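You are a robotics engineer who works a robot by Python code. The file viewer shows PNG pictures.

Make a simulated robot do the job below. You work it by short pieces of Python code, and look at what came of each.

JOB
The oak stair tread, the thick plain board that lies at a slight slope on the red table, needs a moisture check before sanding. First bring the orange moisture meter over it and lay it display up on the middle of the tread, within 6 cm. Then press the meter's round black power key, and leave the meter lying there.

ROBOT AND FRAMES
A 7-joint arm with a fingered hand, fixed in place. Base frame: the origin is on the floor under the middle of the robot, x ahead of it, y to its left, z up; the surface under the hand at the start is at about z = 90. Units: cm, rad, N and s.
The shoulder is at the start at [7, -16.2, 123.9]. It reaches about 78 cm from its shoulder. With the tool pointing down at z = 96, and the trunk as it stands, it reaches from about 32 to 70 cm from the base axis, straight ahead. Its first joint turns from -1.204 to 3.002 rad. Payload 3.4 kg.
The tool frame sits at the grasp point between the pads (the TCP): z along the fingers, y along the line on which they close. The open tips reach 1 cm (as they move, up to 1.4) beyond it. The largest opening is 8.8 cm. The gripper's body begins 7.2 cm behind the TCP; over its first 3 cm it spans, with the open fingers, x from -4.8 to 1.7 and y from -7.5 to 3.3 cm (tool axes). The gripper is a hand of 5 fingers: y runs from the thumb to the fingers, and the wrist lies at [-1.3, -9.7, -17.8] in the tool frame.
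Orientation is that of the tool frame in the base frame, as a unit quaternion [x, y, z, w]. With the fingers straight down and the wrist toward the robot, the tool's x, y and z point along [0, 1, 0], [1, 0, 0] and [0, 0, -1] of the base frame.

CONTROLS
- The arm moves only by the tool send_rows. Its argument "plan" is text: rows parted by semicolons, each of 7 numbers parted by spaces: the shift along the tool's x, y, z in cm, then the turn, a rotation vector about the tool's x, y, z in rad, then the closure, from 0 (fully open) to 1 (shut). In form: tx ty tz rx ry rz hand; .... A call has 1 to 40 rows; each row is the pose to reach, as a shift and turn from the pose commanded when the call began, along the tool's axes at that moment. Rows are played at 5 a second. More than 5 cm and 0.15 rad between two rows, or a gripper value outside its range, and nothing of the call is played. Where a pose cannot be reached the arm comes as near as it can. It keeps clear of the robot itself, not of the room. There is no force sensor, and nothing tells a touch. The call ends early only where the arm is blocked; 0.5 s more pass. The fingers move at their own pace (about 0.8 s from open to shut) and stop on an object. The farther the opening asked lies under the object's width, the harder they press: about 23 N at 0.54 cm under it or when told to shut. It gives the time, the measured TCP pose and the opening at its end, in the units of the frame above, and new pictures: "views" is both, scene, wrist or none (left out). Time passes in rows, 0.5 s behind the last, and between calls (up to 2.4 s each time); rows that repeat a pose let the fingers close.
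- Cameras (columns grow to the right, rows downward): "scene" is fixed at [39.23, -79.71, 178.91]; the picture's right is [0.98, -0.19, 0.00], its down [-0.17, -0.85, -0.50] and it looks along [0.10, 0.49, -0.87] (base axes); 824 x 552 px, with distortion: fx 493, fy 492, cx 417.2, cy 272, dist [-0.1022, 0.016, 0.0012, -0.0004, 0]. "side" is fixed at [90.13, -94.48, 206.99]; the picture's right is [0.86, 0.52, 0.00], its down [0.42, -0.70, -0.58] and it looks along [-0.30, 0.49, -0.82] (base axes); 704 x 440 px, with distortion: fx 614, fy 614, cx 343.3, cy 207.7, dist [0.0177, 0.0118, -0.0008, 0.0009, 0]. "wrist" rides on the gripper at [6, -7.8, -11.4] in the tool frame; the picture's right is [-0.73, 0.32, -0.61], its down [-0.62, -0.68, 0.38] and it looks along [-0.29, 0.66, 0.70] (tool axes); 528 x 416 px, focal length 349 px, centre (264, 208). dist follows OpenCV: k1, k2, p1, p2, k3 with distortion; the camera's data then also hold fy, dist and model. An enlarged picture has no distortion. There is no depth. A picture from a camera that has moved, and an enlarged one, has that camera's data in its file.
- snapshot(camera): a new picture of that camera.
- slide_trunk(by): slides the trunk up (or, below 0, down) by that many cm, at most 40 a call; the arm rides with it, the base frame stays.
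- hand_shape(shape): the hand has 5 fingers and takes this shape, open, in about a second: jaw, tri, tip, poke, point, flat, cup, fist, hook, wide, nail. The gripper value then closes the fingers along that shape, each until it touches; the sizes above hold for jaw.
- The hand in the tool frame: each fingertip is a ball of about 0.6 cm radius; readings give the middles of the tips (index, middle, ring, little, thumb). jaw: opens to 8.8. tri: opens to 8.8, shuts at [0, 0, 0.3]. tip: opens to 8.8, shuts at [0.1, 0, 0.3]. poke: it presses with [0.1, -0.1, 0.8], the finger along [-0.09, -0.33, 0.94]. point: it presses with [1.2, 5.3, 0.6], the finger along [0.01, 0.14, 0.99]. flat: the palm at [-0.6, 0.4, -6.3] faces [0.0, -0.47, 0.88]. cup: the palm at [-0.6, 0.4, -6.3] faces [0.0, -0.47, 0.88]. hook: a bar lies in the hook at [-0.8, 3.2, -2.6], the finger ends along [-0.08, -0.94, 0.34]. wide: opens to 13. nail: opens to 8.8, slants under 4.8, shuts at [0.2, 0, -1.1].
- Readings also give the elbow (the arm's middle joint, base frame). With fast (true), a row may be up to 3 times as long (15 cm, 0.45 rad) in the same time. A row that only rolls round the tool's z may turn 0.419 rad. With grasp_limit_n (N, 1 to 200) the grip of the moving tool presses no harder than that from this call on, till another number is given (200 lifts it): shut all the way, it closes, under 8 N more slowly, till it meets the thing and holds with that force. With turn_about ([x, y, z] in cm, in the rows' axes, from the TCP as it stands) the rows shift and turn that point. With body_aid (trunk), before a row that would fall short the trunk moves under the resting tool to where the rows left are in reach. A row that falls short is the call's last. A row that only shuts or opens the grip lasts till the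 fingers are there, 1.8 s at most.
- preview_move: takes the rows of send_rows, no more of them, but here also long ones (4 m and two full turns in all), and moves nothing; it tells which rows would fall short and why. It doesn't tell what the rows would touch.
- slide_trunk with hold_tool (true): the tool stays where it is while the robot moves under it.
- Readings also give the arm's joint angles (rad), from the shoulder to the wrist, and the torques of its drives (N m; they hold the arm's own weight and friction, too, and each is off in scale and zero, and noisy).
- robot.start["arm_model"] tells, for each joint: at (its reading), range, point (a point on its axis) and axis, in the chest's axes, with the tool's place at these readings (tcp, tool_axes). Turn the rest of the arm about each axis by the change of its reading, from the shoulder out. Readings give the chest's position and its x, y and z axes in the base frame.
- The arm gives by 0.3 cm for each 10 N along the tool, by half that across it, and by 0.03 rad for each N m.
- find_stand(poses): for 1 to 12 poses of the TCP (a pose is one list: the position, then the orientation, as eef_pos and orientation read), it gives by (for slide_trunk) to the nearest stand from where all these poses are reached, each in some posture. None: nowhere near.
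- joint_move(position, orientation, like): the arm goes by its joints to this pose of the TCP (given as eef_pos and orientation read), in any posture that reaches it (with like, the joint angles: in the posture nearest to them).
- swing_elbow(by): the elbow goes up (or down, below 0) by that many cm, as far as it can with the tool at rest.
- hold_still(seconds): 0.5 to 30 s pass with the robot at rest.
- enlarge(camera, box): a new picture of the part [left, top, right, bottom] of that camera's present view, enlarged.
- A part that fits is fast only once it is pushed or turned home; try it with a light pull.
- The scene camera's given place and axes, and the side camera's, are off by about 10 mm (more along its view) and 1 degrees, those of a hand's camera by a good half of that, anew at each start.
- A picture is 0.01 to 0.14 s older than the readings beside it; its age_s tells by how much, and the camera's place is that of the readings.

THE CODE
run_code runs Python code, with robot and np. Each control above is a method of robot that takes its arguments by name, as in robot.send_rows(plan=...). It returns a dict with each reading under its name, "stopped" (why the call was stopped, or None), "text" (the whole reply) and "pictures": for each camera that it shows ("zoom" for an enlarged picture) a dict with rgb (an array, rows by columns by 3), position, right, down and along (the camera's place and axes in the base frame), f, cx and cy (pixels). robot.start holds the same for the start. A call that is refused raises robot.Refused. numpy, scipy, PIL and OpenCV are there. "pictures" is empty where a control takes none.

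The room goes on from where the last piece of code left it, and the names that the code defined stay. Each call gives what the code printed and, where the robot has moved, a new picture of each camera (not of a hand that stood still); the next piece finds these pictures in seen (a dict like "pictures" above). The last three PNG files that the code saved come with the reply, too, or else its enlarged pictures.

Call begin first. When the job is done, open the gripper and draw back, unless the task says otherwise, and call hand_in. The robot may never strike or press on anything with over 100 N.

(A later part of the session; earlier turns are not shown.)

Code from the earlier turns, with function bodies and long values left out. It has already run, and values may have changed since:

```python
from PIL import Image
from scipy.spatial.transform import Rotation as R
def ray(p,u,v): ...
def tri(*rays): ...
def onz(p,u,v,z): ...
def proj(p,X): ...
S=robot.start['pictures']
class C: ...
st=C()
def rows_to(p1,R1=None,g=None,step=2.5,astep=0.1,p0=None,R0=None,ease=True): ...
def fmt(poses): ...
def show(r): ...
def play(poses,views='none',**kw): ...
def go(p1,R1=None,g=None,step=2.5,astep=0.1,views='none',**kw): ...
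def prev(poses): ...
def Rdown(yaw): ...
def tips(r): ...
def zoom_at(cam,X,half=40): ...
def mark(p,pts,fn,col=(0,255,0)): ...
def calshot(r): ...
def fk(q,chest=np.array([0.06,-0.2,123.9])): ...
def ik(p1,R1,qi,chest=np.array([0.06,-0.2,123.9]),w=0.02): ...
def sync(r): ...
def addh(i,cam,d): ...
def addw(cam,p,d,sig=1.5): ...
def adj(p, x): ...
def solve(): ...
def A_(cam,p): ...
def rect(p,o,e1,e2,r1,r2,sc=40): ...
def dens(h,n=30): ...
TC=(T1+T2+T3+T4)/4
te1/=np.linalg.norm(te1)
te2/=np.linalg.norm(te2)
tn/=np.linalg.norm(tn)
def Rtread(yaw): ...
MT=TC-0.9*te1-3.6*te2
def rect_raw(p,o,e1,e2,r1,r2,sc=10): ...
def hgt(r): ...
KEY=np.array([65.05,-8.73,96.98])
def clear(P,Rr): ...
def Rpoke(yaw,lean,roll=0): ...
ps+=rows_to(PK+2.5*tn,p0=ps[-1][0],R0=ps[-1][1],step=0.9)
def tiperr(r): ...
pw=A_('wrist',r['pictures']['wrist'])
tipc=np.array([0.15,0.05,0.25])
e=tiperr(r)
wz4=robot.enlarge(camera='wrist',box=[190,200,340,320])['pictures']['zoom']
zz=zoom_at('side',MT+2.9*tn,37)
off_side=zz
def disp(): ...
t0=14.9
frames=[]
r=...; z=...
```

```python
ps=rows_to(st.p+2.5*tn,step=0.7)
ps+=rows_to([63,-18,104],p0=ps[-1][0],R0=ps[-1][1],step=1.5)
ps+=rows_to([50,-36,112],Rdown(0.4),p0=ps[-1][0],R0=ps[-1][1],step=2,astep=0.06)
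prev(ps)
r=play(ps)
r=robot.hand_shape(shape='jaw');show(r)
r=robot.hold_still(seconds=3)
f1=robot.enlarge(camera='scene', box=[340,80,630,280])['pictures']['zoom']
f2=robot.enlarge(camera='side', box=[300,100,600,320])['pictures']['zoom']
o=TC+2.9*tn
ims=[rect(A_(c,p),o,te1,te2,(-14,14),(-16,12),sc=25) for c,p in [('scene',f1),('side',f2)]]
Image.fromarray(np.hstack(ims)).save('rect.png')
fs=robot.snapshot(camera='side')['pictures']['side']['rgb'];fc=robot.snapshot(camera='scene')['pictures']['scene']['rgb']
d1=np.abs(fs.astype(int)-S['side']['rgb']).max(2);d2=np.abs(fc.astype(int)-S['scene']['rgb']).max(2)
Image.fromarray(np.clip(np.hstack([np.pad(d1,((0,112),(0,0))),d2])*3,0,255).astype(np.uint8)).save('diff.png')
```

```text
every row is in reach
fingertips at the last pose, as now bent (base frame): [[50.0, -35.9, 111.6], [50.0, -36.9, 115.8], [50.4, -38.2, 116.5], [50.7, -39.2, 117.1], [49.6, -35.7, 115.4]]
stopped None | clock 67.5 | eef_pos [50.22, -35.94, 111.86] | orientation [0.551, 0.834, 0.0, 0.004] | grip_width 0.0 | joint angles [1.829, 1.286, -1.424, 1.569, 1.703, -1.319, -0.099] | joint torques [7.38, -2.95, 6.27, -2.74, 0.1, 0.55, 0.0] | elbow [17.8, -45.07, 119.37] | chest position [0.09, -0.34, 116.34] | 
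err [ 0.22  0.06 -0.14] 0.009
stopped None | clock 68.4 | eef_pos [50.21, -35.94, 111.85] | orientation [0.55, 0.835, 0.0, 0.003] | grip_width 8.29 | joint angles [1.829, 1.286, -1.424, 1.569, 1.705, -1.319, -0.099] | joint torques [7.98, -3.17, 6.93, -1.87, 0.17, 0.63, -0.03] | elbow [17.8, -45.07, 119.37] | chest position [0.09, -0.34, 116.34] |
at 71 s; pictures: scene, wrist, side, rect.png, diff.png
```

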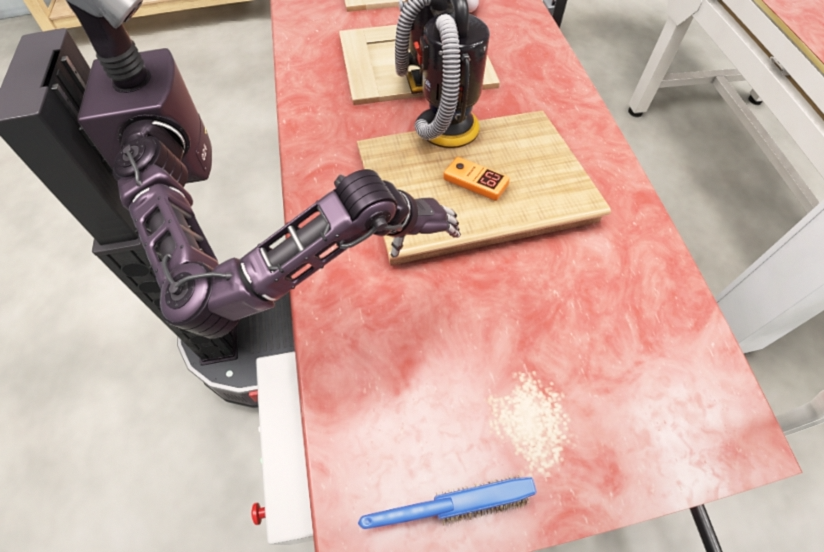

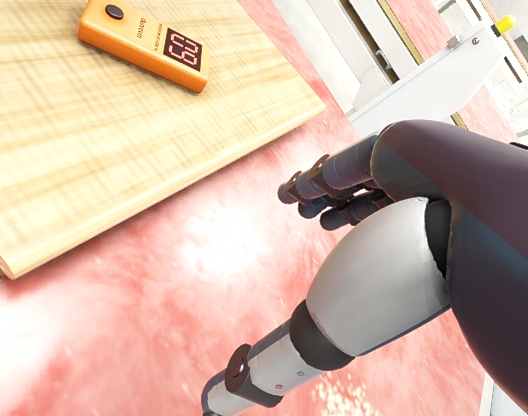

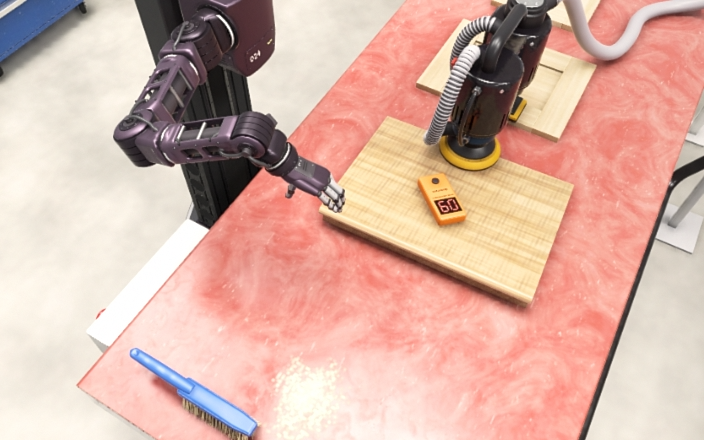

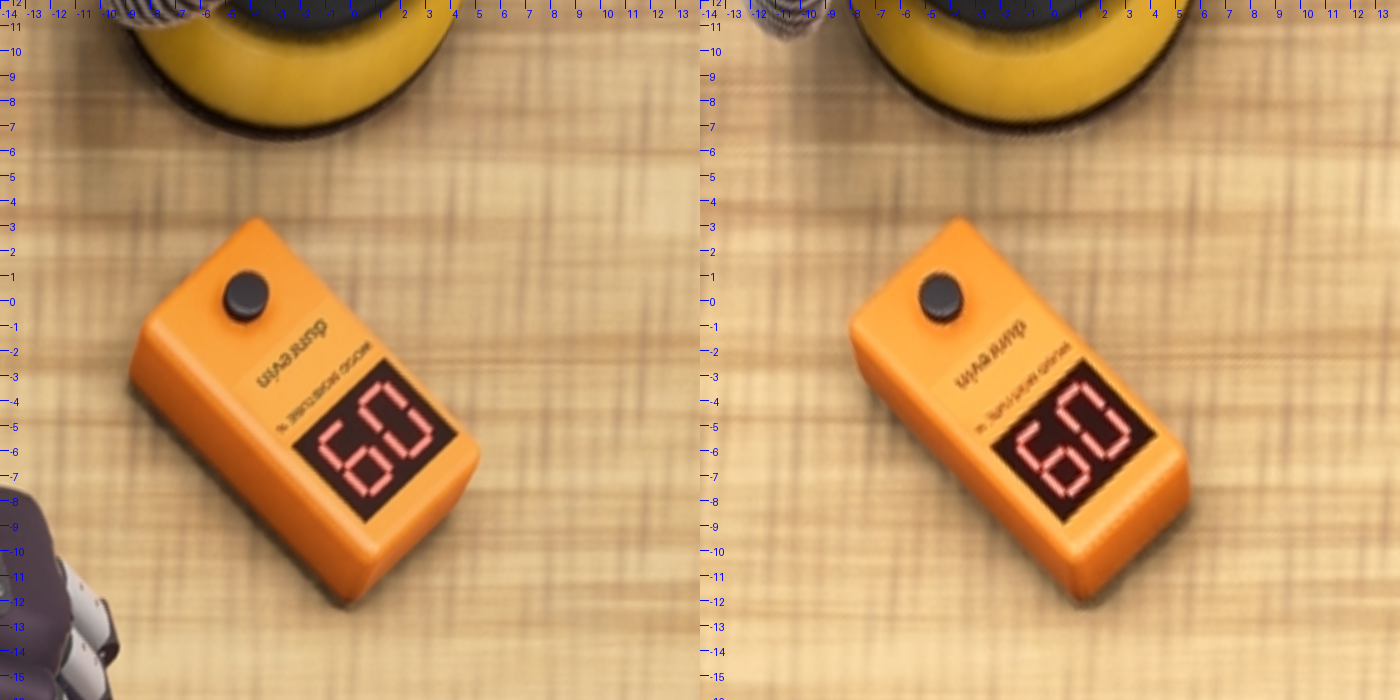

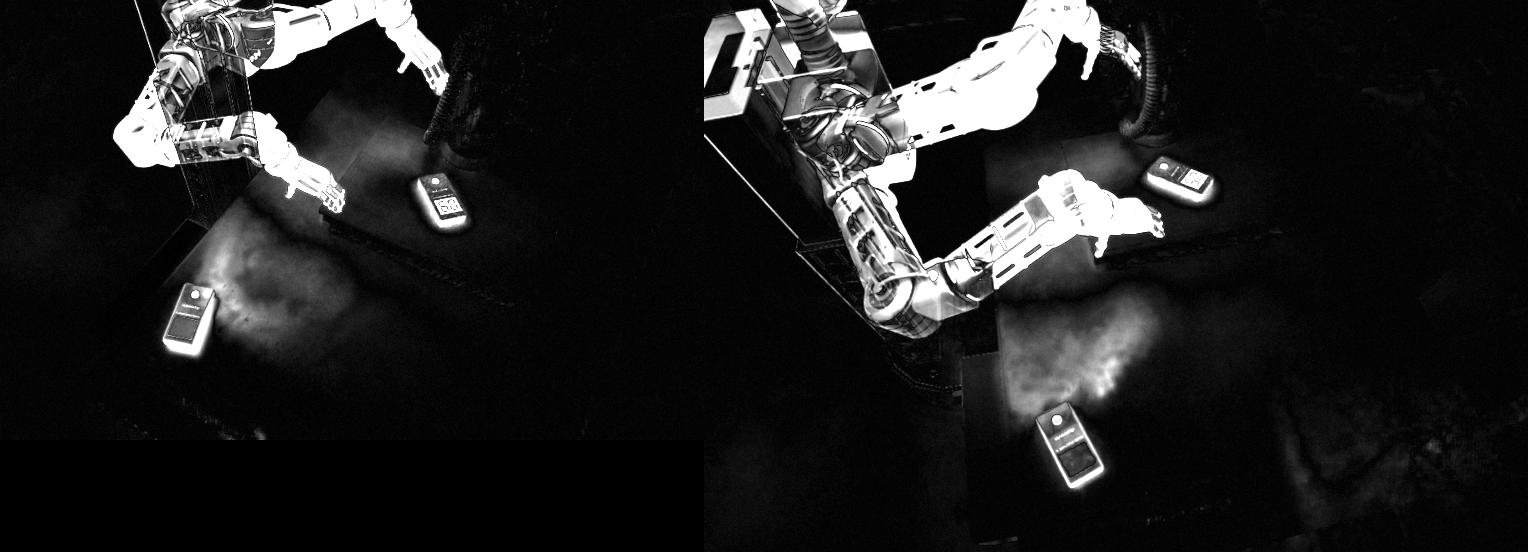

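Request:
hand_in()

```text
Handed in.
```

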